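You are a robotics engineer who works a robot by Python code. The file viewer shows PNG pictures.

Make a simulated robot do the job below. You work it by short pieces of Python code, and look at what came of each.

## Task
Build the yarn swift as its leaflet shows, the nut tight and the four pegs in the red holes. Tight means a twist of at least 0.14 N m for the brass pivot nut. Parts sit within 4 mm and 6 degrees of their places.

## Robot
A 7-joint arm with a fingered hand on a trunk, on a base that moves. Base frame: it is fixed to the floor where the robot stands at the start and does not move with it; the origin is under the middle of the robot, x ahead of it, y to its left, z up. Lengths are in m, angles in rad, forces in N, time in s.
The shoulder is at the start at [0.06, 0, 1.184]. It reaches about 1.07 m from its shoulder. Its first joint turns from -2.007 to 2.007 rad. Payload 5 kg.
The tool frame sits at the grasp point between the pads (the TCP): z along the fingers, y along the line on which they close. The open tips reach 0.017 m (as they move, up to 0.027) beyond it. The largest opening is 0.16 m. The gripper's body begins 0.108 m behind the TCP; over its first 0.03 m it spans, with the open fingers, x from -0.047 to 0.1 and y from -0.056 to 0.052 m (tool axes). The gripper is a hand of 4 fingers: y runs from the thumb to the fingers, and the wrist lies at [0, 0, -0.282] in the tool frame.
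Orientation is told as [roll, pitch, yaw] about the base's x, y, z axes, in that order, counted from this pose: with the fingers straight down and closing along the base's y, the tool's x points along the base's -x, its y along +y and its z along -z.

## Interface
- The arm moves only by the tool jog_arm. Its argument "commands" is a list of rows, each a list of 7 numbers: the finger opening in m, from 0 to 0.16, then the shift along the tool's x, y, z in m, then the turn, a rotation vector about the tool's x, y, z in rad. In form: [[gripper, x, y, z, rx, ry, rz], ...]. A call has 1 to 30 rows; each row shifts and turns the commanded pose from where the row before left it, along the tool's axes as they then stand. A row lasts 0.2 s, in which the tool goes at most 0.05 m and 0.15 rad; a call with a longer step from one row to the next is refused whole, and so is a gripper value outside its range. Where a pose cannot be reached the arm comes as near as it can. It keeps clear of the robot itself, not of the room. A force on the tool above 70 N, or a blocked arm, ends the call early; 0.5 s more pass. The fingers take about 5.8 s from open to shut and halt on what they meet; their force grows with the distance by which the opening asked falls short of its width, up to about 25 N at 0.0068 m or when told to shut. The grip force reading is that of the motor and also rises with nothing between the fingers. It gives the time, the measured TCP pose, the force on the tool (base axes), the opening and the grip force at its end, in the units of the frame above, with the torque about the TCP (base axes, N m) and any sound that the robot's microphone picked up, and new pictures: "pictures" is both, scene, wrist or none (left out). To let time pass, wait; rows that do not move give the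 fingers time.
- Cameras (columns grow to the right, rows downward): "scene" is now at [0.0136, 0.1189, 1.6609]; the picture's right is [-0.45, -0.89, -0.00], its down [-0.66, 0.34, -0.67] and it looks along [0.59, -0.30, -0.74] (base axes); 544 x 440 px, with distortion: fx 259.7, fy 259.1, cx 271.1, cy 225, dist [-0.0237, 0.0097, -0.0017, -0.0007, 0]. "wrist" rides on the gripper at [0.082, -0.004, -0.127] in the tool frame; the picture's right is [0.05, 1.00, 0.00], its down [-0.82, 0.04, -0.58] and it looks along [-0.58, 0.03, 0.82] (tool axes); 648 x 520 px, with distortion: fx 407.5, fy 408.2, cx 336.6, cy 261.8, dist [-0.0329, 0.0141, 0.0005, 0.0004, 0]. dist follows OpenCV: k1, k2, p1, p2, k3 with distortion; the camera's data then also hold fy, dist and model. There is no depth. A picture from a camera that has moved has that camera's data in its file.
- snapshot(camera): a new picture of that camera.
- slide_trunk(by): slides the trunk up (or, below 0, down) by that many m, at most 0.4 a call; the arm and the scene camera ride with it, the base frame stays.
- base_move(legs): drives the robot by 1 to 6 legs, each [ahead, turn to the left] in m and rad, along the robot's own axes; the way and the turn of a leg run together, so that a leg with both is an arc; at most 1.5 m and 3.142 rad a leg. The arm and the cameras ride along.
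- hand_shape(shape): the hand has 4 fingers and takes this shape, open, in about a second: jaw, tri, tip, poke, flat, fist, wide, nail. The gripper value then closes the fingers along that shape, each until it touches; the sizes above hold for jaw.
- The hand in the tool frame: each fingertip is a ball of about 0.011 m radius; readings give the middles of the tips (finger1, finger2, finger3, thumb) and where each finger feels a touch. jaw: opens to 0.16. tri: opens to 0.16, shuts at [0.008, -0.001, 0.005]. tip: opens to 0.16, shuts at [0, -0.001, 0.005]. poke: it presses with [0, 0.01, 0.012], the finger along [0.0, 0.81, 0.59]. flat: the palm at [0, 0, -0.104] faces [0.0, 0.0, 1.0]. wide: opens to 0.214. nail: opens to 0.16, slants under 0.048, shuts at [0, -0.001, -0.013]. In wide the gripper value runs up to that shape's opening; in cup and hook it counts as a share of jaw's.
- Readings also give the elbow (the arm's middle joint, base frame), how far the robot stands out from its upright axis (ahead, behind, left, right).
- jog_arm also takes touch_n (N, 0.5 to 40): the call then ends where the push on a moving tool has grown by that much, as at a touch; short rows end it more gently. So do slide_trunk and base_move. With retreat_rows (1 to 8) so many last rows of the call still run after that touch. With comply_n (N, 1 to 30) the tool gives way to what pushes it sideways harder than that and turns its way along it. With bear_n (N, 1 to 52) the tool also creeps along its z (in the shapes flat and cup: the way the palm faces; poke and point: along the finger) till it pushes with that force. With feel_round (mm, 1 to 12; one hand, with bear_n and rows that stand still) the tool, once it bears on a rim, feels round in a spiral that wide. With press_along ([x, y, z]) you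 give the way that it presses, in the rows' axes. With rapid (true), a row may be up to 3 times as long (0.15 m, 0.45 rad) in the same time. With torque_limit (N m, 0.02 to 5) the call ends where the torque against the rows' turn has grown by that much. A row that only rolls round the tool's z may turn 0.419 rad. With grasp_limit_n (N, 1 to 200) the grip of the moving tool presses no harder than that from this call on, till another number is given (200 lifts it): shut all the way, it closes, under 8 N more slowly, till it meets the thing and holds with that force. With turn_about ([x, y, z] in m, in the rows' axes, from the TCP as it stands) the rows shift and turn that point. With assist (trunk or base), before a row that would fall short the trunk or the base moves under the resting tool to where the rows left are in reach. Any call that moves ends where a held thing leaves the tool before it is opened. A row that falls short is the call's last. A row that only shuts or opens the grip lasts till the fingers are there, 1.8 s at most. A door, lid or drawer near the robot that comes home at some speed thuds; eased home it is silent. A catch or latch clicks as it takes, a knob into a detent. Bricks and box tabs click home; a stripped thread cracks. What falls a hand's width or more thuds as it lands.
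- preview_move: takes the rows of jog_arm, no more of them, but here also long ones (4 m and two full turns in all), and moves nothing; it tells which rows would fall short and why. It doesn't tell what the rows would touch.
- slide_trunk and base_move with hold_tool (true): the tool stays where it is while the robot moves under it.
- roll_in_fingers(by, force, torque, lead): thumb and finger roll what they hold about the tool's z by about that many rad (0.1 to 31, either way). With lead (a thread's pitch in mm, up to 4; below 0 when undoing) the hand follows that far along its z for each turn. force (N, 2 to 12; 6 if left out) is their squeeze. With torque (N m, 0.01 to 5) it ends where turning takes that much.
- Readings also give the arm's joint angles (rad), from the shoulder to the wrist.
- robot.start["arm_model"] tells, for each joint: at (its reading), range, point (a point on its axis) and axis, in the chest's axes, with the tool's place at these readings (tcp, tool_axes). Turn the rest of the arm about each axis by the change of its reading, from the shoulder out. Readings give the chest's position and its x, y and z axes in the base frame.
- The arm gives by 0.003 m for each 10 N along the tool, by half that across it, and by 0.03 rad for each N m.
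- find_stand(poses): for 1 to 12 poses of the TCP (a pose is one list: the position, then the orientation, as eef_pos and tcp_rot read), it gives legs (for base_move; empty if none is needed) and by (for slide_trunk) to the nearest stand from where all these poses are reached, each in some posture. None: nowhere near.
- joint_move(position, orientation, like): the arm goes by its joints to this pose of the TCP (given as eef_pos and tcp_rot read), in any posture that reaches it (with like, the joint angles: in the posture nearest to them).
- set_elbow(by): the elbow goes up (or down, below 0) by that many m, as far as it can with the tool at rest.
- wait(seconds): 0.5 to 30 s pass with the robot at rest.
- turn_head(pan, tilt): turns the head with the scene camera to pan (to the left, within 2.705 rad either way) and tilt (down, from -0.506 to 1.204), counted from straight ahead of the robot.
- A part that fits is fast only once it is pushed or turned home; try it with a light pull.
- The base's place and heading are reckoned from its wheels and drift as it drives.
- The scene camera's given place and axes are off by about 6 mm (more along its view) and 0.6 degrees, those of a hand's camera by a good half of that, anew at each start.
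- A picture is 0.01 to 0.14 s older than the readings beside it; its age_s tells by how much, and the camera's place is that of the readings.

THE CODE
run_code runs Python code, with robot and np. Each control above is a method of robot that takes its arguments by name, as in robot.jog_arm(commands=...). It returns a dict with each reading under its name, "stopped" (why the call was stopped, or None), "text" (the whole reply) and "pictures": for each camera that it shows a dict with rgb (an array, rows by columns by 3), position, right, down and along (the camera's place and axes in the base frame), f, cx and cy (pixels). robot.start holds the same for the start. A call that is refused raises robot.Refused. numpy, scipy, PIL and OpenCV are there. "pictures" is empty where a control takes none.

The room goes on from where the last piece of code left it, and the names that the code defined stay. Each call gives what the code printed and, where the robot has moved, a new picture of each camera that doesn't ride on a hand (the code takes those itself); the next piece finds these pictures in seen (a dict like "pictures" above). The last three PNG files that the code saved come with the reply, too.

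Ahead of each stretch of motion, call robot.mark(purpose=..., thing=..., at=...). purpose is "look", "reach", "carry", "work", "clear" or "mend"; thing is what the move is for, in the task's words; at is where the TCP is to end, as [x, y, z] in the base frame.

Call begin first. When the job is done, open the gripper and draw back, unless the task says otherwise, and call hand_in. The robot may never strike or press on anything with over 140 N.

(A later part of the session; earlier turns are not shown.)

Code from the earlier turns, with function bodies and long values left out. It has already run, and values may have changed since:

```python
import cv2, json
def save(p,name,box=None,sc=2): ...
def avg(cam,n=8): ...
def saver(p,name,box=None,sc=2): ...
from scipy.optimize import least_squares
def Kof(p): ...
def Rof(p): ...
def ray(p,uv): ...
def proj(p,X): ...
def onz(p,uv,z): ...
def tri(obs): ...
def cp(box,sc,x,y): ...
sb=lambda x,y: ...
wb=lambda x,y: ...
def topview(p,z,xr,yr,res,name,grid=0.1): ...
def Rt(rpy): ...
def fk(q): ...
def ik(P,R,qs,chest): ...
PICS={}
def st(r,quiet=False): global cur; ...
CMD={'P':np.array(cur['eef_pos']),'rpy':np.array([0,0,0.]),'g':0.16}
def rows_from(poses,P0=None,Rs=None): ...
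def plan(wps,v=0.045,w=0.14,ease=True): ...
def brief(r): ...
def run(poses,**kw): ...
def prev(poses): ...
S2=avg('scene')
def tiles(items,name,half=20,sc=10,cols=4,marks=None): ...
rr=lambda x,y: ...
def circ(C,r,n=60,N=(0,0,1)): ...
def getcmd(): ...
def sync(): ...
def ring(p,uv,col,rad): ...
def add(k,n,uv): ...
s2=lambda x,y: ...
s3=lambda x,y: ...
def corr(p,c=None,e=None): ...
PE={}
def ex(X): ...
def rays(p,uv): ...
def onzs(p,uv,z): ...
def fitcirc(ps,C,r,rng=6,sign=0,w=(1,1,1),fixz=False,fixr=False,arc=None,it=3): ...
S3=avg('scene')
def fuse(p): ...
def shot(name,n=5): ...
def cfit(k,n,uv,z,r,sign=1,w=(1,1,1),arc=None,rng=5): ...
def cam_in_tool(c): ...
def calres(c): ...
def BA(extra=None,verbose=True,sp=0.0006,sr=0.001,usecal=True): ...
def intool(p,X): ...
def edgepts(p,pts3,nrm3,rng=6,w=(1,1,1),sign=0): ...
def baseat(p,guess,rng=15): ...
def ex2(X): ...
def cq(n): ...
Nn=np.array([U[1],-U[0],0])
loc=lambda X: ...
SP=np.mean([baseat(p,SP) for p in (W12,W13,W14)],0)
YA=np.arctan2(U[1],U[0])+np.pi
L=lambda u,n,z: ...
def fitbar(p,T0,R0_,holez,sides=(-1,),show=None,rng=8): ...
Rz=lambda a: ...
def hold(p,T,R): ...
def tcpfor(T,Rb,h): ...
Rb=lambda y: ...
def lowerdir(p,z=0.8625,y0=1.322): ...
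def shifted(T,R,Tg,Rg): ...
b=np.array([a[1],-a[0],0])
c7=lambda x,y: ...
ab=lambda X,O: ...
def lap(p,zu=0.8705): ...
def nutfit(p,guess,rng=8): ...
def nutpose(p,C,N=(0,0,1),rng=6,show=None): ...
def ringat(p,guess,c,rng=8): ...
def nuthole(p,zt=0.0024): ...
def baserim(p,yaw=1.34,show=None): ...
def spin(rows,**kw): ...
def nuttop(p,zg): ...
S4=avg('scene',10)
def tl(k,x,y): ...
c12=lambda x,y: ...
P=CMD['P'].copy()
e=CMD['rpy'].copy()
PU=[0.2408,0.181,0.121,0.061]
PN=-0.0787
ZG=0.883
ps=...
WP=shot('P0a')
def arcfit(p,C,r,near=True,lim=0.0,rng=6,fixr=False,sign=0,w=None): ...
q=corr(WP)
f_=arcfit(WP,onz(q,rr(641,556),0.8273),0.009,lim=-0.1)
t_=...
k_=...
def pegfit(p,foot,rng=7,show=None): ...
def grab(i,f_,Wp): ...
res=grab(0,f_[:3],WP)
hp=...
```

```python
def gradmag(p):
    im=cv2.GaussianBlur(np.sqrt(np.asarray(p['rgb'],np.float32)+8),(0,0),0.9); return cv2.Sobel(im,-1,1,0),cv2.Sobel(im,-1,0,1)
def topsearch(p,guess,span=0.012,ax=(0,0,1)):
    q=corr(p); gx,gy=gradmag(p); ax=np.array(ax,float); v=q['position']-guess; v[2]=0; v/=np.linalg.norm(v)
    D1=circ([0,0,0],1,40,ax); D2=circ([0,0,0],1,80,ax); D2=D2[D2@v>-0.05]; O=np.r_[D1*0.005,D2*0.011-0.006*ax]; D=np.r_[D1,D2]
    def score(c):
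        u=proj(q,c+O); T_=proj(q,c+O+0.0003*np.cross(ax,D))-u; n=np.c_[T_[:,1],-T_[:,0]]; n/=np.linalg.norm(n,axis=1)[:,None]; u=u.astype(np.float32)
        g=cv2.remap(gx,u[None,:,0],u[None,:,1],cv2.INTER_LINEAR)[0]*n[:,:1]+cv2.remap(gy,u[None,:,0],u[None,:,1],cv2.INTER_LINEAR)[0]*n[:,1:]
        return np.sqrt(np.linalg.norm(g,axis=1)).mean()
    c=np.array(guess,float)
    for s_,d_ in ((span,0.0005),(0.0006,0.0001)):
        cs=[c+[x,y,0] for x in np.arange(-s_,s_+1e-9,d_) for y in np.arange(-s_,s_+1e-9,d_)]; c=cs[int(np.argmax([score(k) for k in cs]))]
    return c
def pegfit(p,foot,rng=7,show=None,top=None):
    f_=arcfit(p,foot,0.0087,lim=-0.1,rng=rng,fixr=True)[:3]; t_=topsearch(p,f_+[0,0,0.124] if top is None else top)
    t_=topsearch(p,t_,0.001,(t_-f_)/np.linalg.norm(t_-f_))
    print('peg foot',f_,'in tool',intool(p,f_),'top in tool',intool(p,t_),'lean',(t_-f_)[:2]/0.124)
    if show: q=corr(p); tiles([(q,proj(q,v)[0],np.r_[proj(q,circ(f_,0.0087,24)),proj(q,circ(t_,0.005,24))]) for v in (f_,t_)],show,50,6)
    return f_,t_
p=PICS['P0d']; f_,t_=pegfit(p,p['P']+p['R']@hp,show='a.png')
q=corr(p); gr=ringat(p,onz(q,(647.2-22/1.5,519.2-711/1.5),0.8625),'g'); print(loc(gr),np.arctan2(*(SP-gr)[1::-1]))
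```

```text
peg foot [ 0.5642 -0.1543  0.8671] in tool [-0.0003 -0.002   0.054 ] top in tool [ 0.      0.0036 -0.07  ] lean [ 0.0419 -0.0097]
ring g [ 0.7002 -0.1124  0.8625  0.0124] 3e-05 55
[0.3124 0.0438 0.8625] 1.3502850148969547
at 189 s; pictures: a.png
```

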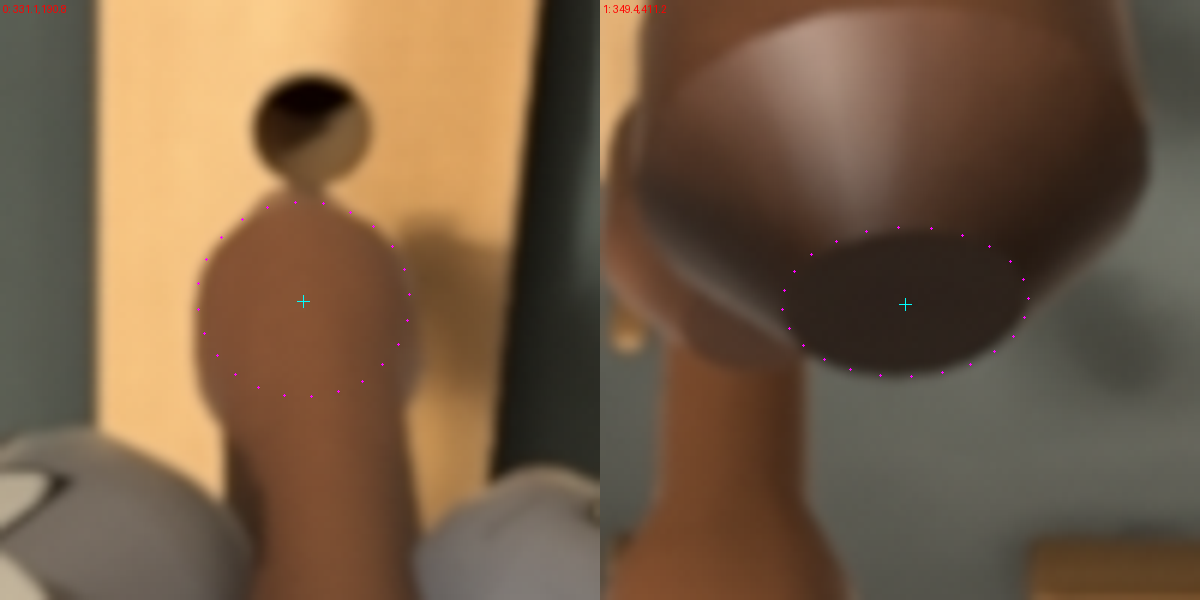

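```python
its=[]
for pic,qq in ((S2,[-0.209,1.096,-0.007,0.859,-0.393,1.398,2.667]),(S3,[1.037,0.941,-0.051,1.297,-0.237,1.063,0.428]),(S4,[-0.819,1.075,-0.979,1.623,0.684,1.21,2.011])):
    q=corr(pic,None,PE['S2']); t,R_,pts=fk(np.array(qq)); w=pts[5]+[0.102,0,1.1835]; print(w,loc(w))
    its.append((q,proj(q,w)[0],np.r_[proj(q,circ(w,0.05,40,w-q['position'])),proj(q,circ(w,0.098,60)),proj(q,[w+Nn*d for d in np.arange(0,0.1,0.01)])]))
tiles(its,'a.png',70,3,3)
tiles(its[:1],'b.png',60,8,3); tiles(its[2:],'c.png',60,8,3)
```

```text
[0.8877 0.1517 1.2146] [0.6118 0.1673 1.2146]
[ 0.4844 -0.5863  1.1678] [-0.1979 -0.0601  1.1678]
[0.7477 0.0989 1.1636] [0.529  0.0428 1.1636]
at 189 s; pictures: a.png, b.png, c.png
```

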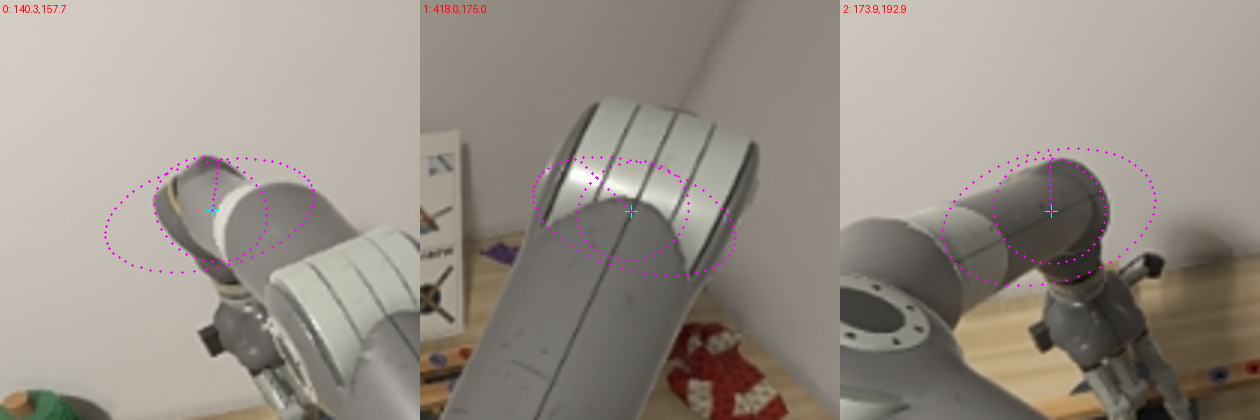

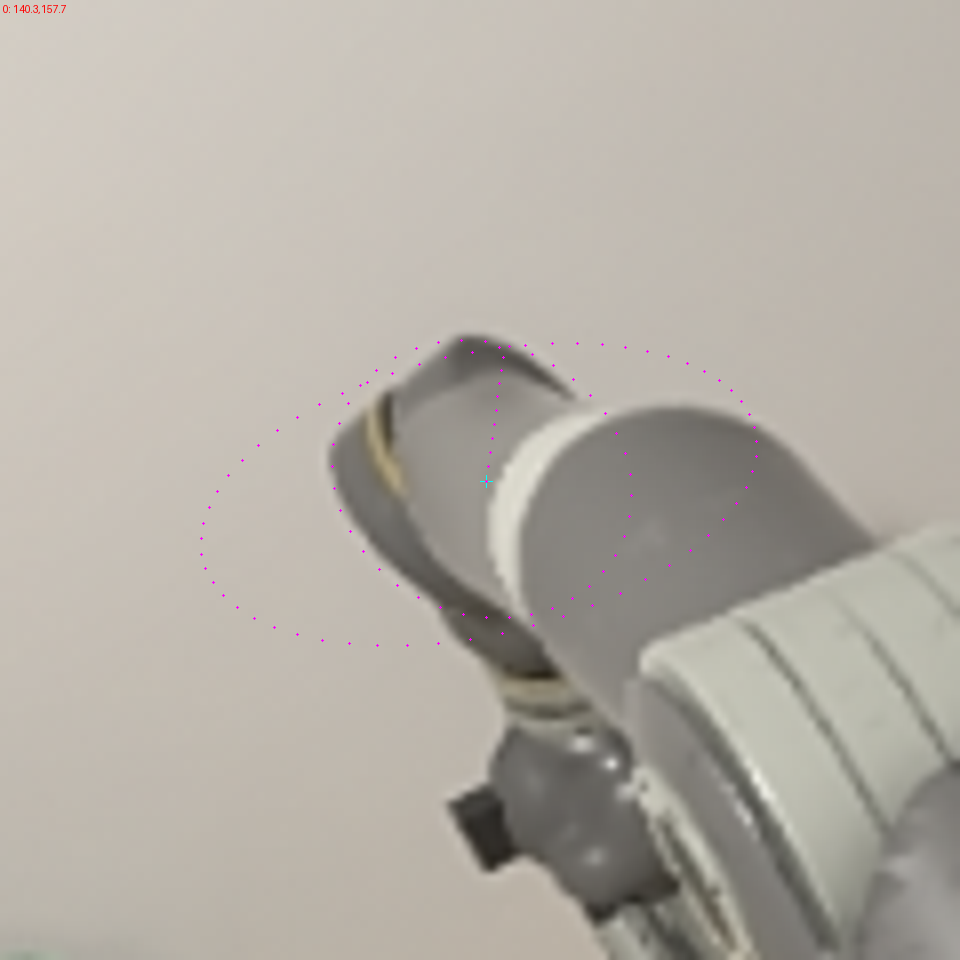

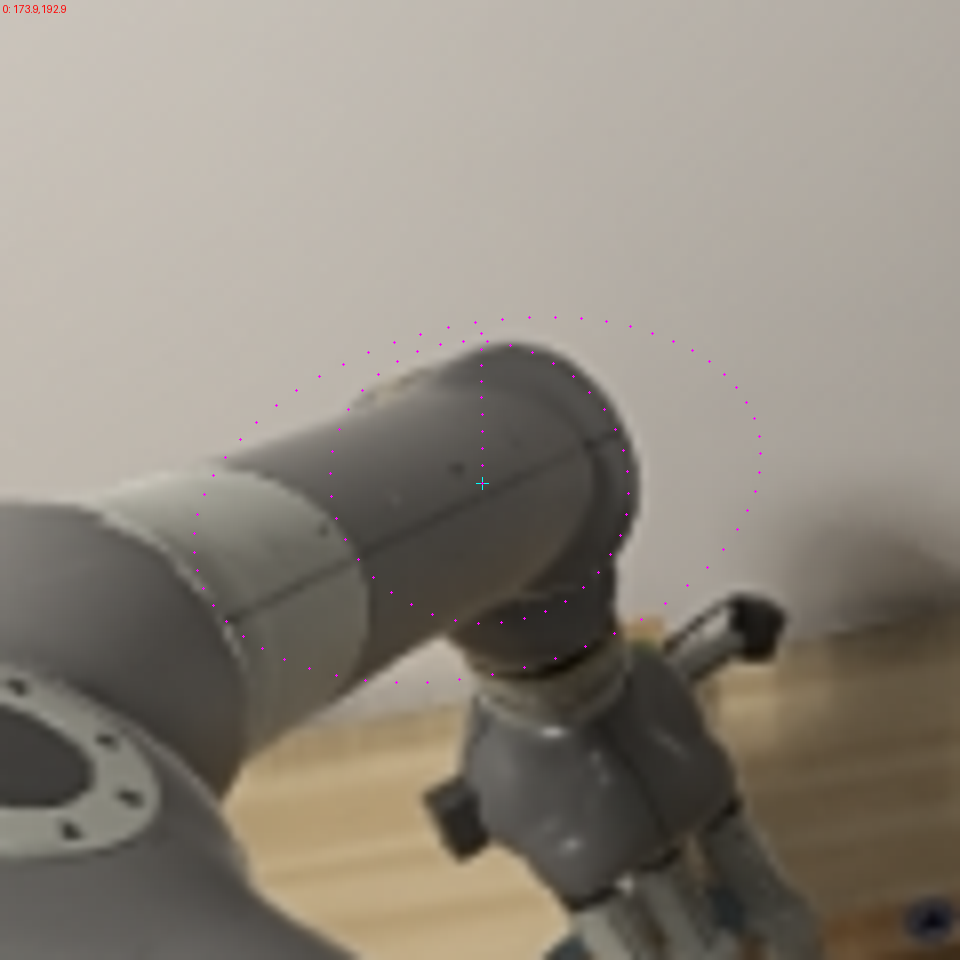

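```python
def peghold(fp,tp):
    z=(tp-fp)/np.linalg.norm(tp-fp); x=np.array([-1.,0,0]); x-=z*(x@z); x/=np.linalg.norm(x); return np.array(fp),np.c_[x,np.cross(z,x),z]
def pegpose(foot,yaw,hh):
    v=tcpfor(np.array(foot),Rz(yaw),hh); v[5]+=2*np.pi*np.round((yaw-v[5])/2/np.pi); return v
hh=peghold(np.array([-0.0005,-0.002,0.054]),intool(p,t_)); ya=1.350
HOLE=np.r_[SP[:2]+0.17*np.array([np.sin(ya),-np.cos(ya)]),0.8625]; YF=6.05
g=pegpose(HOLE+[0,0,0.042],YF,hh); print(g,loc(g[:3]))
ps=plan([np.r_[L(0.27,-0.055,0.97),0.01,0,4.75,0.004],np.r_[L(0.46,0.12,0.985),g[3],g[4],5.85,0.004],np.r_[g,0.004]],v=0.04); prev(ps)
ext=np.array([[-0.05,0.135,0],[0.05,0.135,0],[-0.07,0.05,-0.15],[-0.02,-0.1,-0.05]]); print(max(loc(v[:3]+Rt(v[3:6])@e_)[1] for v in ps for e_ in ext))
run(ps); p=shot('P0e'); saver(p,'a.png',None,1.5)
f_,t_=pegfit(p,p['P']+p['R']@hh[0],show='b.png'); rh=ringat(p,HOLE,'r',10)
```

```text
[0.9127 0.0599 0.9585 0.045  0.0044 6.05  ] [0.5279 0.2123 0.9585]
15 every row is in reach
fingertips at the last pose, as now bent (base frame): [[0.905, 0.159, 0.959], [0.916, 0.074, 0.953], [0.964, 0.145, 0.958], [0.909, 0.044, 0.955]]
0.28328722073108836
t 192.4 stop: None P [0.9115, 0.0609, 0.957] rot [0.042, 0.006, -0.234] F [-0.1, 0.9, -0.6] M [0.05, 0.0, 0.0] open 0.0105 gf 22.8 q [-0.077, 1.107, -0.03, 0.773, -0.36, 1.491, -1.73]
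   fingertips: [[0.0304, 0.0954, 0.0042], [-0.0004, 0.0146, 0.0062], [-0.0298, 0.094, 0.0042], [-0.0006, -0.016, 0.003]]
   touch: [-, [-0.0006, 0.0071, 0.0044], -, [0.0, -0.0067, 0.004]]
   joints allow a turn about the tool's z of: [5.236, -1.396]
   chest position: [0.1023, 0.0002, 1.1818]
   err [-0.0012  0.001  -0.0015] [-0.0026  0.0022 -0.0008]
P0e TCP by camera [0.911  0.0606 0.9572] minus cmd [-0.0018  0.0007 -0.0013] [-0.0021  0.0007  0.    ]
peg foot [0.9114 0.0609 0.9031] in tool [-0.0004 -0.0021  0.054 ] top in tool [-0.0002  0.0041 -0.0699] lean [0.0048 0.0065]
ring r [0.9143 0.0606 0.8625 0.0123] 3e-05 72
at 192 s; pictures: scene, a.png, b.png
```

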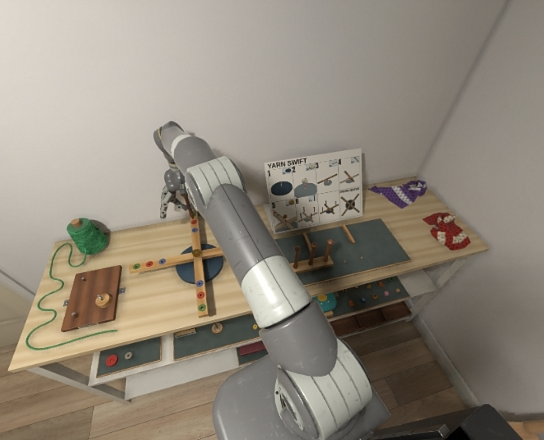

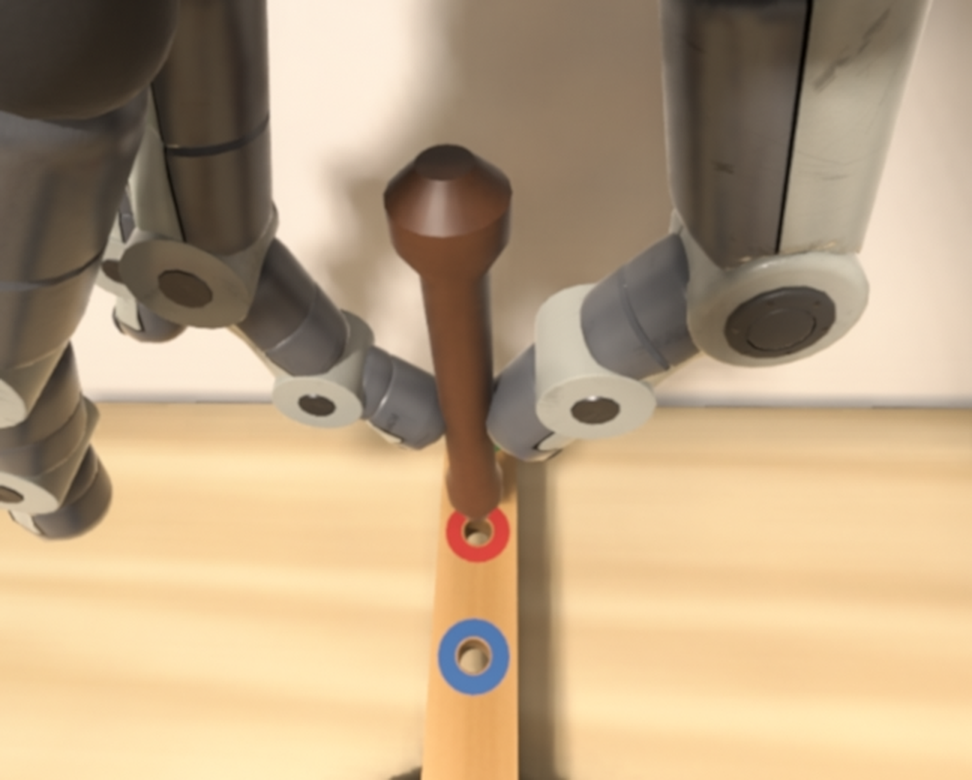

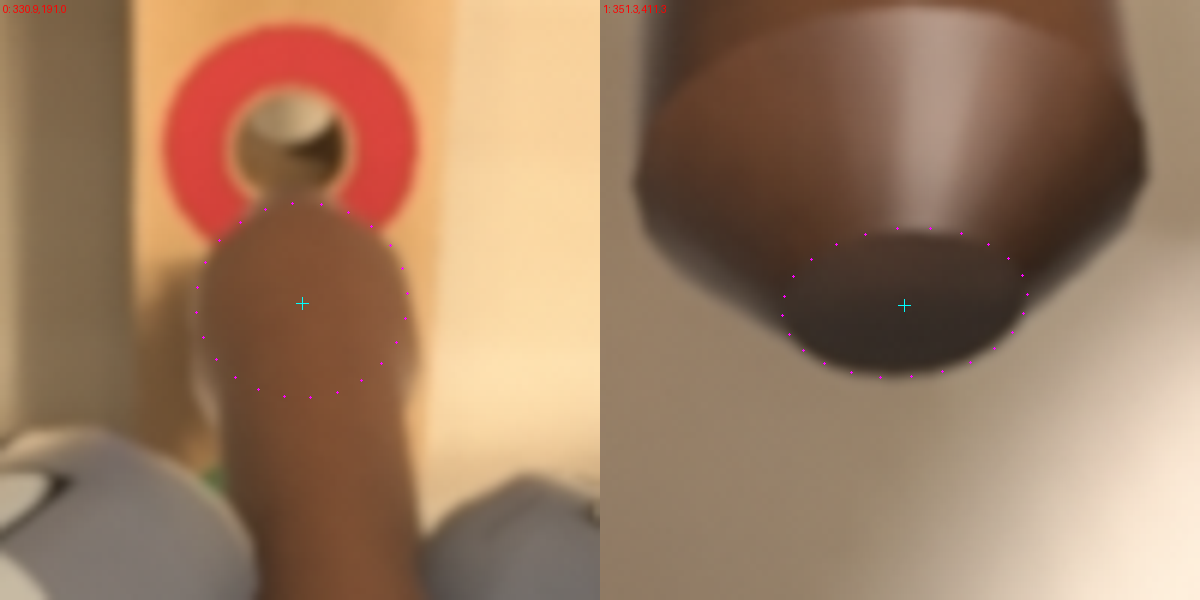

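```python
def redring(p,guess,rng=8):
    q=corr(p); x=np.r_[guess,0.0123]; im=np.asarray(p['rgb'],float)
    for k in range(3):
        P=circ(x[:3],x[3],120); D=(P-x[:3])/x[3]; e=edgepts(q,P,D,max(3,rng/2**k),(0,1,0),1); c=proj(q,x[:3])[0]; keep=[]
        for u in e:
            d=(u[:2]-c)/np.linalg.norm(u[:2]-c); i=(u[:2]-3*d).round().astype(int); o=(u[:2]+3*d).round().astype(int); ci=im[i[1],i[0]]; co=im[o[1],o[0]]
            keep.append(ci[0]>2*ci[1] and ci[0]>0.72*co[0] and co[1]>0.62*co[0] and co[0]>0.9*ci[0])
        X=onzs(q,e[np.array(keep)],x[2])[:,:2]; s=least_squares(lambda v:np.linalg.norm(X-v[:2],axis=1)-v[2],x[[0,1,3]],loss='cauchy',f_scale=0.0002,x_scale=0.001); x[[0,1,3]]=s.x
    print('red ring',x,len(X),'from spindle',np.linalg.norm(x[:2]-SP[:2]).round(4)); return x[:3]
rh=redring(p,HOLE); rb_=ringat(p,SP+(HOLE-SP)*[0.125/0.17,0.125/0.17,1],'b'); sp_=np.linalg.norm(rh-rb_); cz=corr(p)['position'][2]; zr=cz-(cz-0.8625)*0.045/sp_; print('spacing',sp_,'z',zr)
rh=redring(p,np.r_[HOLE[:2],(zr+0.8625)/2])
def tipof(p,hh): return p['P']+p['R']@(hh[0]-0.015*hh[1][:,2])
d=rh-tipof(p,hh); print(d)
P=CMD['P']+d+[0,0,0.005]
run(plan([np.r_[P,CMD['rpy'],0.004]],v=0.012)); p=shot('P0f',3); rh=redring(p,rh); d=rh-tipof(p,hh); print(d); save(p,'b.png',(270,130,390,250),6)
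if np.linalg.norm(d[:2])<0.002:
    P=CMD['P']+np.r_[d[:2],0]
    run([np.r_[P-[0,0,dz],CMD['rpy'],0.004] for dz in np.arange(0.001,0.031,0.002)],touch_n=3.5); p=shot('P0g'); f_,t_=pegfit(p,p['P']+p['R']@hh[0],show='c.png'); saver(p,'a.png',None,1.5)
```

```text
red ring [0.9143 0.0606 0.8625 0.0123] 93 from spindle 0.1711
ring b [0.8702 0.0704 0.8625 0.0123] 2e-05 90
spacing 0.04521886278158872 z 0.8635879988591659
red ring [0.9141 0.0606 0.863  0.0123] 93 from spindle 0.1709
[ 0.0026 -0.0003 -0.025 ]
t 193.4 stop: None P [0.9154, 0.06, 0.9375] rot [0.042, 0.004, -0.234] F [-0.4, -0.1, -1.1] M [-0.02, 0.0, 0.01] open 0.0105 gf 21.6 q [-0.073, 1.143, -0.026, 0.754, -0.354, 1.468, -1.721]
   fingertips: [[0.0304, 0.0954, 0.0042], [-0.0004, 0.0146, 0.0062], [-0.0298, 0.094, 0.0042], [-0.0006, -0.016, 0.003]]
   touch: [-, [0.0003, 0.0064, 0.005], -, [-0.0002, -0.0064, 0.0041]]
   joints allow a turn about the tool's z of: [5.236, -1.396]
   chest position: [0.1025, 0.0002, 1.1818]
   err [ 0.      0.0005 -0.001 ] [-0.003   0.0003 -0.0008]
P0f TCP by camera [0.9168 0.0587 0.9367] minus cmd [ 0.0015 -0.0009 -0.0018] [-0.0029  0.     -0.0003]
red ring [0.9141 0.0605 0.863  0.0122] 85 from spindle 0.171
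[-0.0023  0.001  -0.005 ]
at 193 s; pictures: scene, b.png
```

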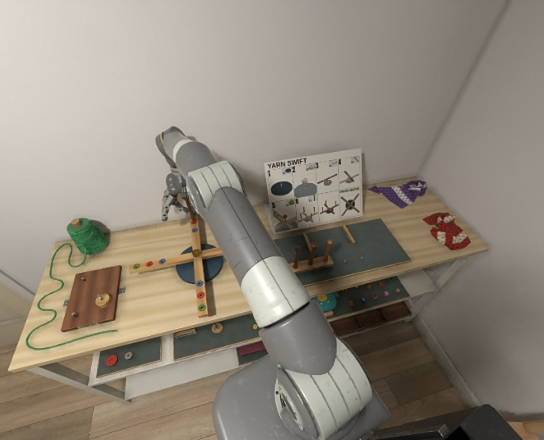

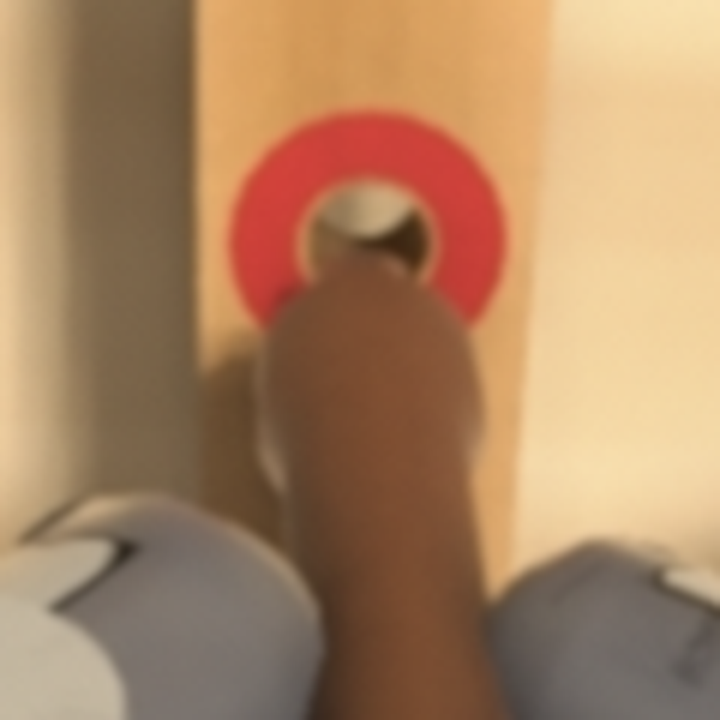

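```python
P=CMD['P']+np.r_[0.85*d[:2],-0.003]
run([np.r_[P,CMD['rpy'],0.004]]); p=shot('P0f2',3); rh=redring(p,rh); d=rh-tipof(p,hh); print(d); save(p,'b.png',(270,130,390,250),6)
if np.linalg.norm(d[:2])<0.0012:
    P=CMD['P']+np.r_[0.5*d[:2],0]
    run([np.r_[P-[0,0,dz],CMD['rpy'],0.004] for dz in np.arange(0.002,0.029,0.002)],touch_n=3.5); p=shot('P0g'); f_,t_=pegfit(p,p['P']+p['R']@hh[0],show='c.png'); saver(p,'a.png',None,1.5)
```

```text
t 194.0 stop: None P [0.9135, 0.0592, 0.933] rot [0.042, 0.004, -0.234] F [-0.4, 0.4, 0.5] M [-0.02, 0.0, -0.03] open 0.0105 gf 22.0 q [-0.073, 1.136, -0.023, 0.777, -0.349, 1.449, -1.714]
   fingertips: [[0.0304, 0.0954, 0.0042], [-0.0004, 0.0146, 0.0062], [-0.0298, 0.094, 0.0042], [-0.0006, -0.016, 0.003]]
   touch: [-, [0.0002, 0.007, 0.005], -, [0.0001, -0.0067, 0.0045]]
   joints allow a turn about the tool's z of: [5.236, -1.396]
   chest position: [0.1024, 0.0002, 1.1818]
   err [ 0.0001 -0.0012 -0.0025] [-0.003   0.0003 -0.0008]
P0f2 TCP by camera [0.9131 0.0592 0.9329] minus cmd [-0.0003 -0.0012 -0.0026] [-0.0037  0.0009 -0.0001]
red ring [0.9136 0.0604 0.863  0.0123] 79 from spindle 0.1704
[-0.0001  0.0011 -0.0009]
t 197.1 stop: None P [0.9146, 0.0606, 0.9076] rot [0.045, 0.003, -0.235] F [0.7, 0.0, 1.4] M [0.0, -0.02, -0.01] open 0.0105 gf 21.8 q [-0.072, 1.168, -0.017, 0.784, -0.335, 1.398, -1.693]
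   fingertips: [[0.0304, 0.0954, 0.0042], [-0.0004, 0.0146, 0.0062], [-0.0298, 0.094, 0.0042], [-0.0006, -0.016, 0.003]]
   touch: [-, [0.0004, 0.0068, 0.0053], -, [-0.0005, -0.0071, 0.0039]]
   joints allow a turn about the tool's z of: [5.061, -1.396]
   chest position: [0.1024, 0.0002, 1.1818]
   err [ 0.0012 -0.0004  0.0001] [-0.0003 -0.0014 -0.0018]
P0g TCP by camera [0.9132 0.0607 0.9073] minus cmd [-0.0001 -0.0003 -0.0002] [-0.0024  0.0001 -0.003 ]
peg foot [0.9121 0.0618 0.8534] in tool [ 0.0018 -0.0017  0.054 ] top in tool [ 0.0008  0.0041 -0.0698] lean [0.0121 0.    ]
at 197 s; pictures: scene, b.png, c.png, a.png
```

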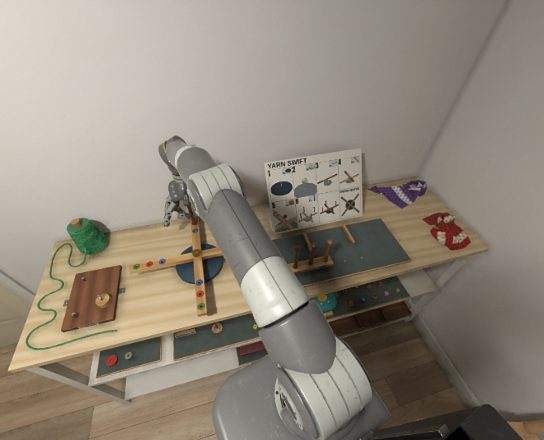

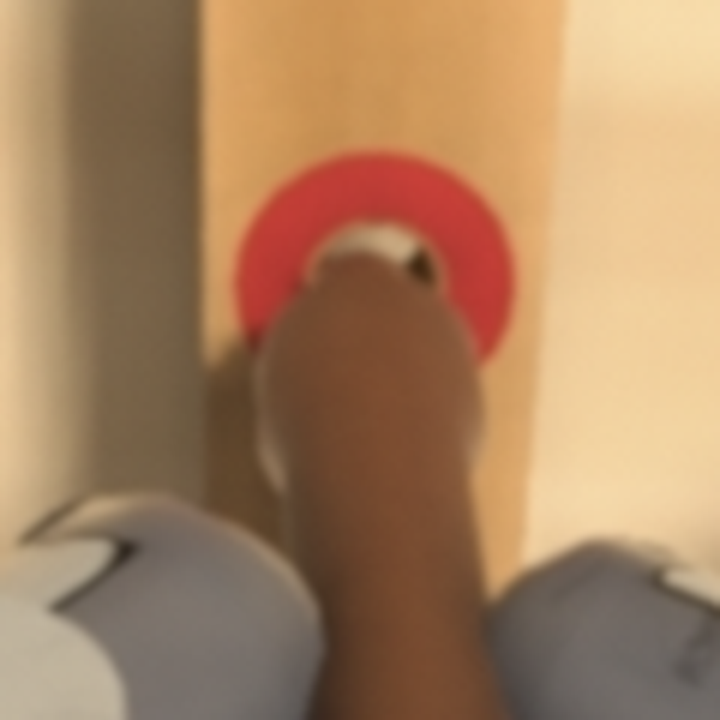

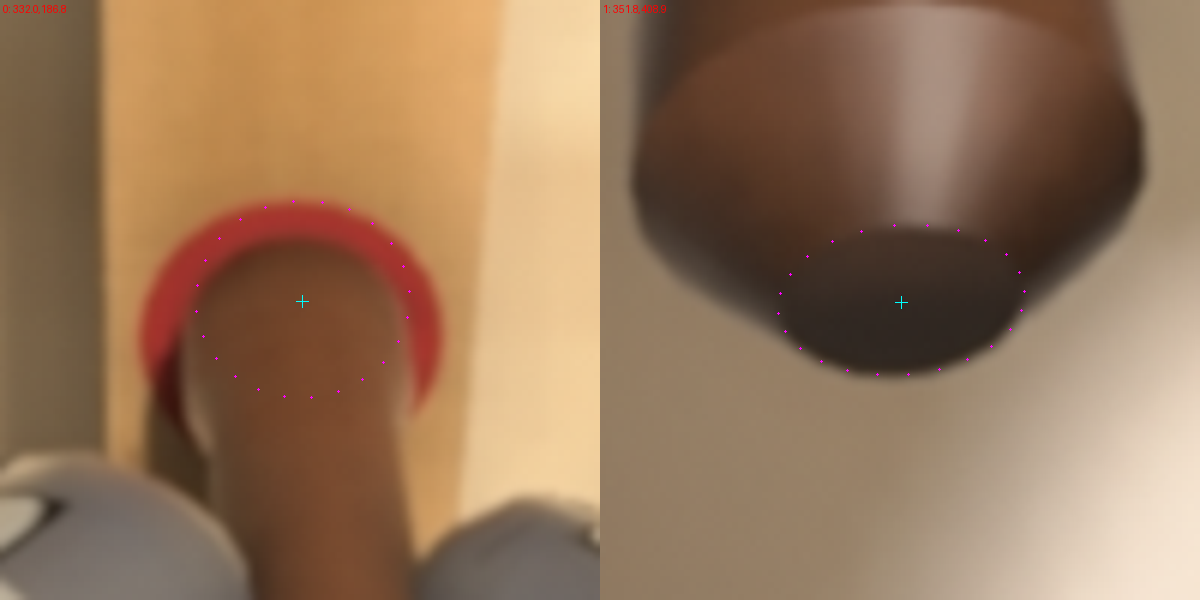

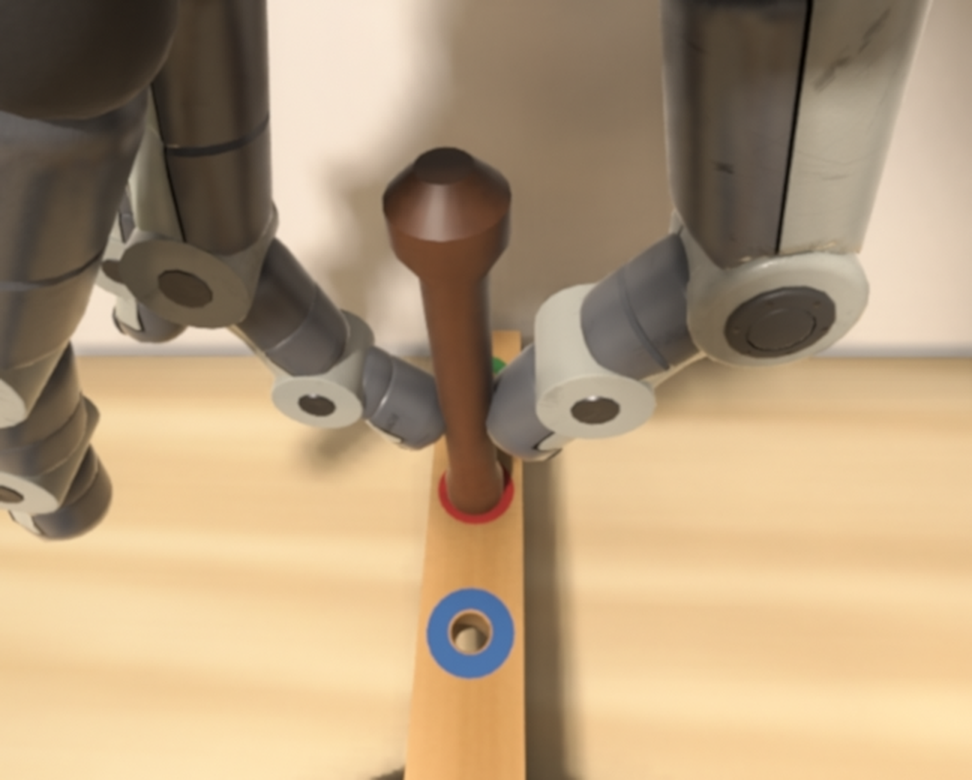

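```python
def seat(p,hh):
    "gap between the peg's foot and the red ring, along the view"
    q=corr(p); f0=p['P']+p['R']@hh[0]; f_=arcfit(p,f0,0.0087,lim=0.1,rng=3.5,fixr=True,sign=1,w=(1,-1,0))[:3]; r_=redring(p,f0,8)
    v=q['position']-f_; hv=np.linalg.norm(v[:2]); gap=((r_-f_)[:2]@v[:2]/hv)*v[2]/hv; print('foot',f_,'in tool',intool(p,f_),'gap mm',round(gap*1000,1)); return gap
seat(p,hh)
robot.mark(purpose='work',thing='peg',at=[float(CMD['P'][0]),float(CMD['P'][1]),0.904])
P=CMD['P'].copy(); e=CMD['rpy'].copy()
run([np.r_[P-[0,0,dz],e,0.004] for dz in np.arange(0.001,0.0065,0.001)],touch_n=4); p1=shot('P0h',3); seat(p1,hh)
run([np.r_[P[:2],z,e,0.004] for z in (0.909,0.914,0.918,0.921,0.9225)]); p2=shot('P0i',3); seat(p2,hh)
tiles([(v,(332,190)) for v in (p,p1,p2)],'a.png',40,6,3)
```

```text
red ring [0.9157 0.0602 0.8534 0.0125] 69 from spindle 0.1725
foot [0.9149 0.0607 0.8534] in tool [-0.0011 -0.0021  0.054 ] gap mm -1.7
t 198.6 stop: stopped in row 5: the force on the tool changed by as much as was asked; the commanded pose now lies on the row's line, as far along as the tool got P [0.9129, 0.0598, 0.906] rot [0.045, 0.003, -0.235] F [0.7, 0.0, 2.3] M [0.04, -0.01, -0.04] open 0.0109 gf 22.4 q [-0.072, 1.171, -0.016, 0.78, -0.337, 1.398, -1.695]
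   fingertips: [[0.0304, 0.0954, 0.0042], [-0.0004, 0.0146, 0.0062], [-0.0298, 0.094, 0.0042], [-0.0006, -0.016, 0.003]]
   touch: [-, [0.0002, 0.0066, 0.0046], -, [-0.001, -0.0072, 0.0039]]
   joints allow a turn about the tool's z of: [5.061, -1.396]
   chest position: [0.1022, 0.0002, 1.1818]
   stopped in row 5: the force on the tool changed by as much as was asked; the commanded pose now lies on the row's line, as far along as the tool got
   err [-0.0005 -0.0012  0.0045] [-0.0003 -0.0014 -0.0018]
P0h TCP by camera [0.9143 0.0604 0.9067] minus cmd [ 0.0017 -0.0002  0.0009] [-0.0026 -0.0019 -0.0007]
red ring [0.915  0.0598 0.8523 0.0125] 68 from spindle 0.1719
foot [0.9142 0.0603 0.8523] in tool [-0.0007 -0.0021  0.054 ] gap mm -1.7
t 199.9 stop: None P [0.9141, 0.0616, 0.923] rot [0.045, 0.003, -0.235] F [0.0, 0.4, 0.0] M [0.0, -0.02, 0.02] open 0.0108 gf 21.9 q [-0.073, 1.152, -0.019, 0.778, -0.346, 1.426, -1.703]
   fingertips: [[0.0304, 0.0954, 0.0042], [-0.0004, 0.0146, 0.0062], [-0.0298, 0.094, 0.0042], [-0.0006, -0.016, 0.003]]
   touch: [-, [-0.0006, 0.0068, 0.0058], -, [0.0005, -0.0069, 0.0042]]
   joints allow a turn about the tool's z of: [5.236, -1.396]
   chest position: [0.1023, 0.0002, 1.1818]
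   err [0.0007 0.0006 0.0005] [-0.0003 -0.0014 -0.0018]
P0i TCP by camera [0.9137 0.0603 0.9213] minus cmd [ 0.0004 -0.0006 -0.0012] [-0.0029 -0.0007 -0.0006]
red ring [0.9115 0.0608 0.8681 0.012 ] 69 from spindle 0.1684
foot [0.9142 0.0611 0.8681] in tool [-0.0004 -0.0022  0.054 ] gap mm 5.4
at 200 s; pictures: scene, a.png
```

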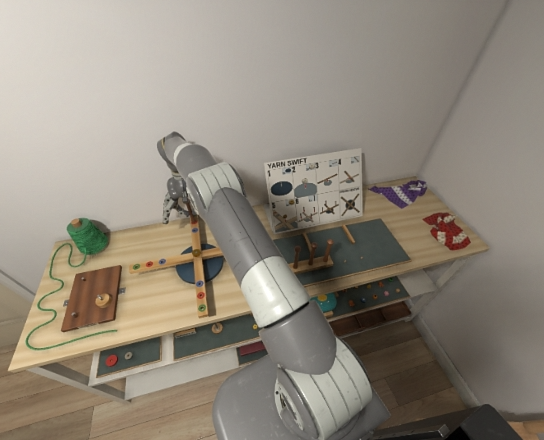

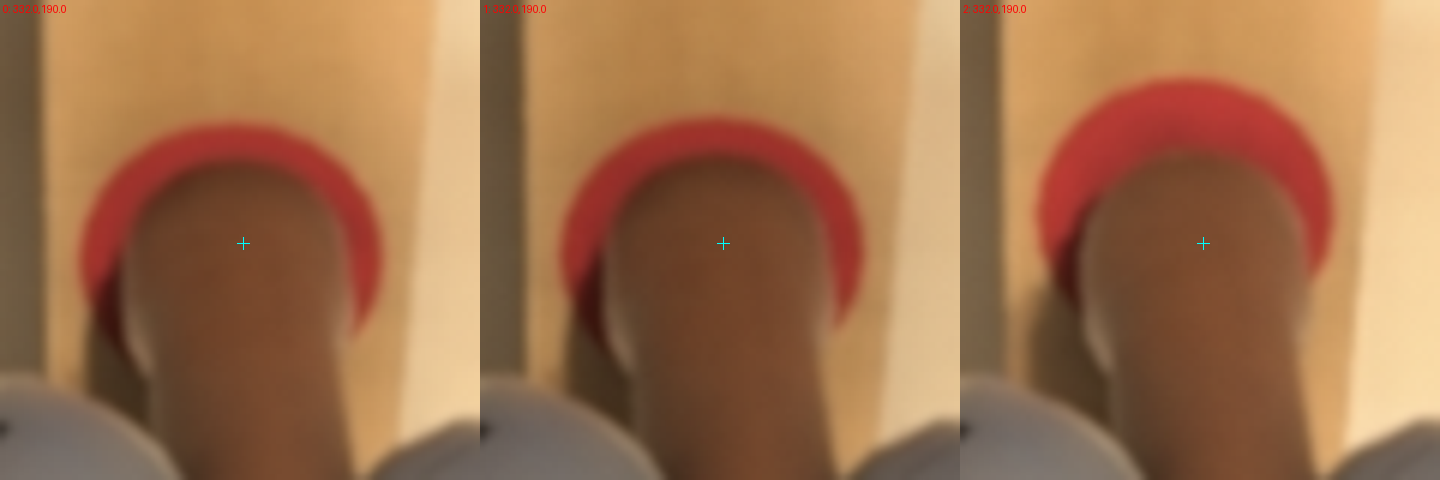

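```python
run([np.r_[P[:2],z,e,0.004] for z in (0.918,0.913,0.909,0.9065,0.905,0.9035,0.902,0.901,0.900)],touch_n=11); p1=shot('P0j',3); seat(p1,hh)
run([np.r_[P[:2],z,e,0.004] for z in (0.907,0.913,0.917,0.9195)]); p2=shot('P0k',3); seat(p2,hh)
tiles([(v,(332,190)) for v in (p,p1,p2)],'a.png',40,6,3)
```

```text
t 202.0 stop: None P [0.9144, 0.0611, 0.9061] rot [0.046, -0.001, -0.234] F [1.7, 0.5, 8.2] M [0.05, 0.03, 0.0] open 0.011 gf 21.8 q [-0.07, 1.173, -0.014, 0.78, -0.335, 1.391, -1.691]
   fingertips: [[0.0304, 0.0954, 0.0042], [-0.0004, 0.0146, 0.0062], [-0.0298, 0.094, 0.0042], [-0.0006, -0.016, 0.003]]
   touch: [-, [-0.0006, 0.0068, 0.0046], -, [0.0004, -0.0067, 0.0027]]
   joints allow a turn about the tool's z of: [5.061, -1.396]
   chest position: [0.1024, 0.0002, 1.1833]
   err [0.001  0.0001 0.0061] [-0.0003 -0.0055 -0.0008]
P0j TCP by camera [0.9145 0.0592 0.9057] minus cmd [ 0.0012 -0.0017  0.0057] [ 0.     -0.0054 -0.0014]
red ring [0.9158 0.0601 0.8519 0.0125] 68 from spindle 0.1727
foot [0.915  0.0606 0.8519] in tool [-0.0004 -0.002   0.054 ] gap mm -1.8
t 203.3 stop: None P [0.9129, 0.0608, 0.9198] rot [0.045, 0.003, -0.235] F [-0.9, 0.0, -0.3] M [-0.02, 0.01, 0.0] open 0.0109 gf 22.4 q [-0.073, 1.148, -0.016, 0.787, -0.344, 1.417, -1.698]
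   fingertips: [[0.0304, 0.0954, 0.0042], [-0.0004, 0.0146, 0.0062], [-0.0298, 0.094, 0.0042], [-0.0006, -0.016, 0.003]]
   touch: [-, [-0.0001, 0.0069, 0.006], -, [-0.0002, -0.0067, 0.0045]]
   joints allow a turn about the tool's z of: [5.236, -1.396]
   chest position: [0.1023, -0.0015, 1.1831]
   err [-0.0005 -0.0002  0.0003] [-0.0003 -0.0014 -0.0018]
P0k TCP by camera [0.9135 0.0603 0.9194] minus cmd [ 0.0001 -0.0006 -0.0001] [-0.0025 -0.0004 -0.0015]
red ring [0.912  0.06   0.8656 0.0121] 67 from spindle 0.169
foot [0.9139 0.0605 0.8656] in tool [-0.0008 -0.0023  0.054 ] gap mm 3.8
at 203 s; pictures: scene, a.png
```

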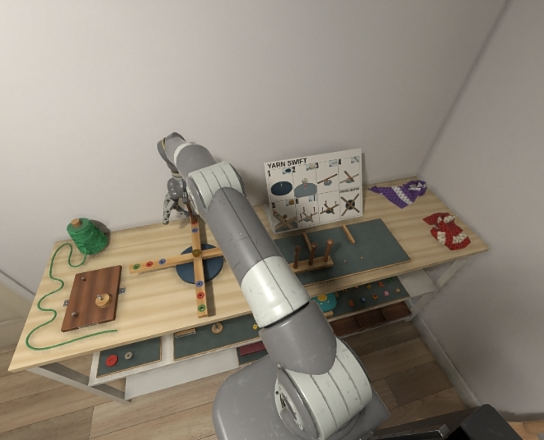

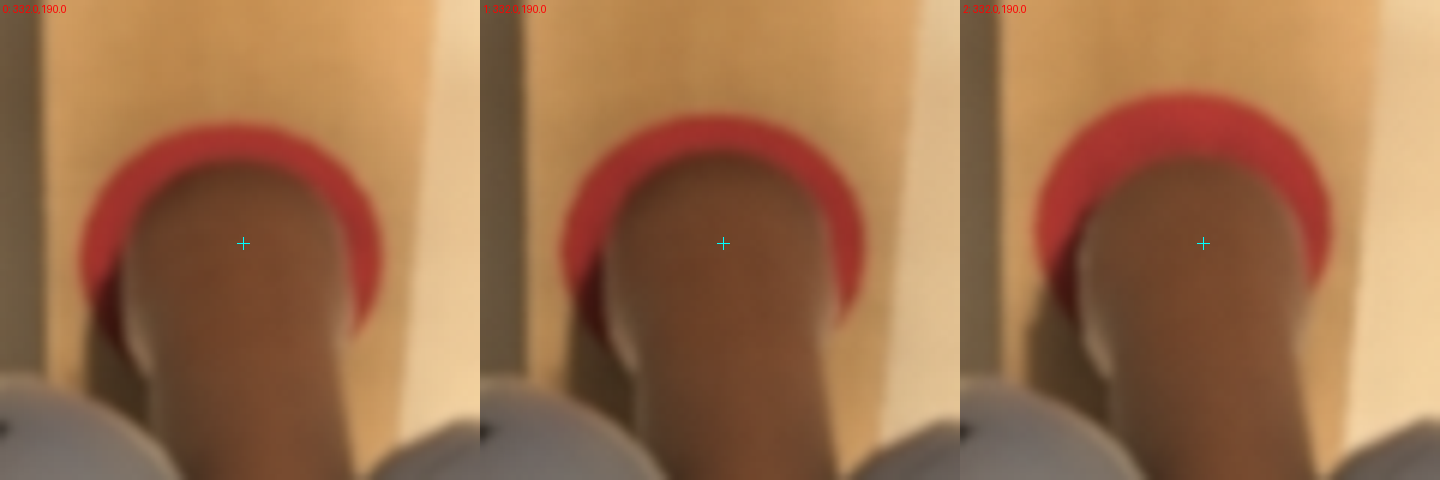

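```python
robot.mark(purpose='carry',thing='peg',at=[float(P[0]),float(P[1]),0.9155])
run([np.r_[P[:2],0.9175,e,0.004],np.r_[P[:2],0.9155,e,0.004]])
robot.mark(purpose='clear',thing='peg',at=[float(v) for v in L(0.522,0.14,0.955)])
run([np.r_[P[:2],0.9155,e,0.04]]); p=shot('P0l',3); saver(p,'b.png',None,1.2)
def topeg(i,via):
    robot.mark(purpose='reach',thing='peg',at=[float(v) for v in L(PU[i],PN,ZG)])
    ps=plan(via+[np.r_[L(PU[i]+0.025,PN,0.888),0.04,0,YA,0.04]],v=0.042); prev(ps); run(ps); p=shot('P%da'%i,3)
    f_,t_=pegfit(p,L(PU[i],PN,0.8273),show='c.png'); print(loc(f_)); saver(p,'a.png',None,1.2); return p,f_
WP,f_=topeg(1,[np.r_[L(0.526,0.17,0.94),0.045,0,6.05,0.044],np.r_[L(0.49,0.09,0.96),0.04,0,5.8,0.044],np.r_[L(0.37,-0.03,0.945),0.04,0,4.95,0.044],np.r_[L(0.27,PN,0.905),0.04,0,YA+0.03,0.042]])
```

```text
t 203.9 stop: None P [0.913, 0.0611, 0.9161] rot [0.041, 0.004, -0.235] F [0.1, -0.5, 0.0] M [-0.02, -0.01, 0.0] open 0.0109 gf 21.8 q [-0.073, 1.157, -0.016, 0.782, -0.344, 1.412, -1.696]
   fingertips: [[0.0304, 0.0954, 0.0042], [-0.0004, 0.0146, 0.0062], [-0.0298, 0.094, 0.0042], [-0.0006, -0.016, 0.003]]
   touch: [-, [-0.0002, 0.0068, 0.0047], -, [0.0002, -0.0065, 0.0036]]
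   joints allow a turn about the tool's z of: [5.061, -1.396]
   chest position: [0.1022, -0.0015, 1.1831]
   err [-0.0004  0.0001  0.0006] [-0.004   0.0005 -0.0018]
t 205.6 stop: None P [0.913, 0.0613, 0.9165] rot [0.045, 0.004, -0.234] F [-0.1, 0.2, -0.2] M [-0.01, -0.01, 0.02] open 0.0397 gf 0.0 q [-0.073, 1.157, -0.016, 0.782, -0.344, 1.414, -1.696]
   mean force: [0.12, -0.02, -0.21]
   fingertips: [[0.0298, 0.124, -0.0149], [-0.0006, 0.0307, 0.0054], [-0.0301, 0.1207, -0.012], [-0.0001, -0.0316, 0.0038]]
   joints allow a turn about the tool's z of: [5.061, -1.396]
   chest position: [0.1022, -0.0015, 1.1831]
   err [-0.0004  0.0003  0.001 ] [-0.0001 -0.0004 -0.0008]
P0l TCP by camera [0.9135 0.0615 0.9162] minus cmd [0.0001 0.0006 0.0007] [-0.0029 -0.0013 -0.0019]
17 every row is in reach
fingertips at the last pose, as now bent (base frame): [[0.684, -0.187, 0.908], [0.587, -0.195, 0.883], [0.668, -0.245, 0.905], [0.526, -0.181, 0.883]]
t 209.5 stop: None P [0.5575, -0.1882, 0.8884] rot [0.036, -0.001, -1.797] F [0.3, -0.3, -0.8] M [0.03, 0.02, 0.0] open 0.0404 gf 0.0 q [0.155, 0.517, -0.326, 2.189, 0.255, 0.524, -0.696]
   fingertips: [[0.0298, 0.1252, -0.0152], [-0.0006, 0.0307, 0.0054], [-0.0303, 0.1225, -0.0144], [0.0002, -0.0334, 0.0037]]
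   joints allow a turn about the tool's z of: [5.061, -3.316]
   chest position: [0.1021, -0.0014, 1.1828]
   err [0.0006 0.0004 0.0004] [-0.0001  0.0041  0.0001]
P1a TCP by camera [ 0.5579 -0.1874  0.8871] minus cmd [ 0.001   0.0012 -0.0009] [-0.0004  0.006  -0.0006]
peg foot [ 0.5526 -0.2139  0.8273] in tool [-0.0265 -0.0012  0.0605] top in tool [-0.0255  0.0029 -0.0635] lean [0.     0.0097]
[ 0.1804 -0.0772  0.8273]
at 209 s; pictures: scene, b.png, c.png, a.png
```

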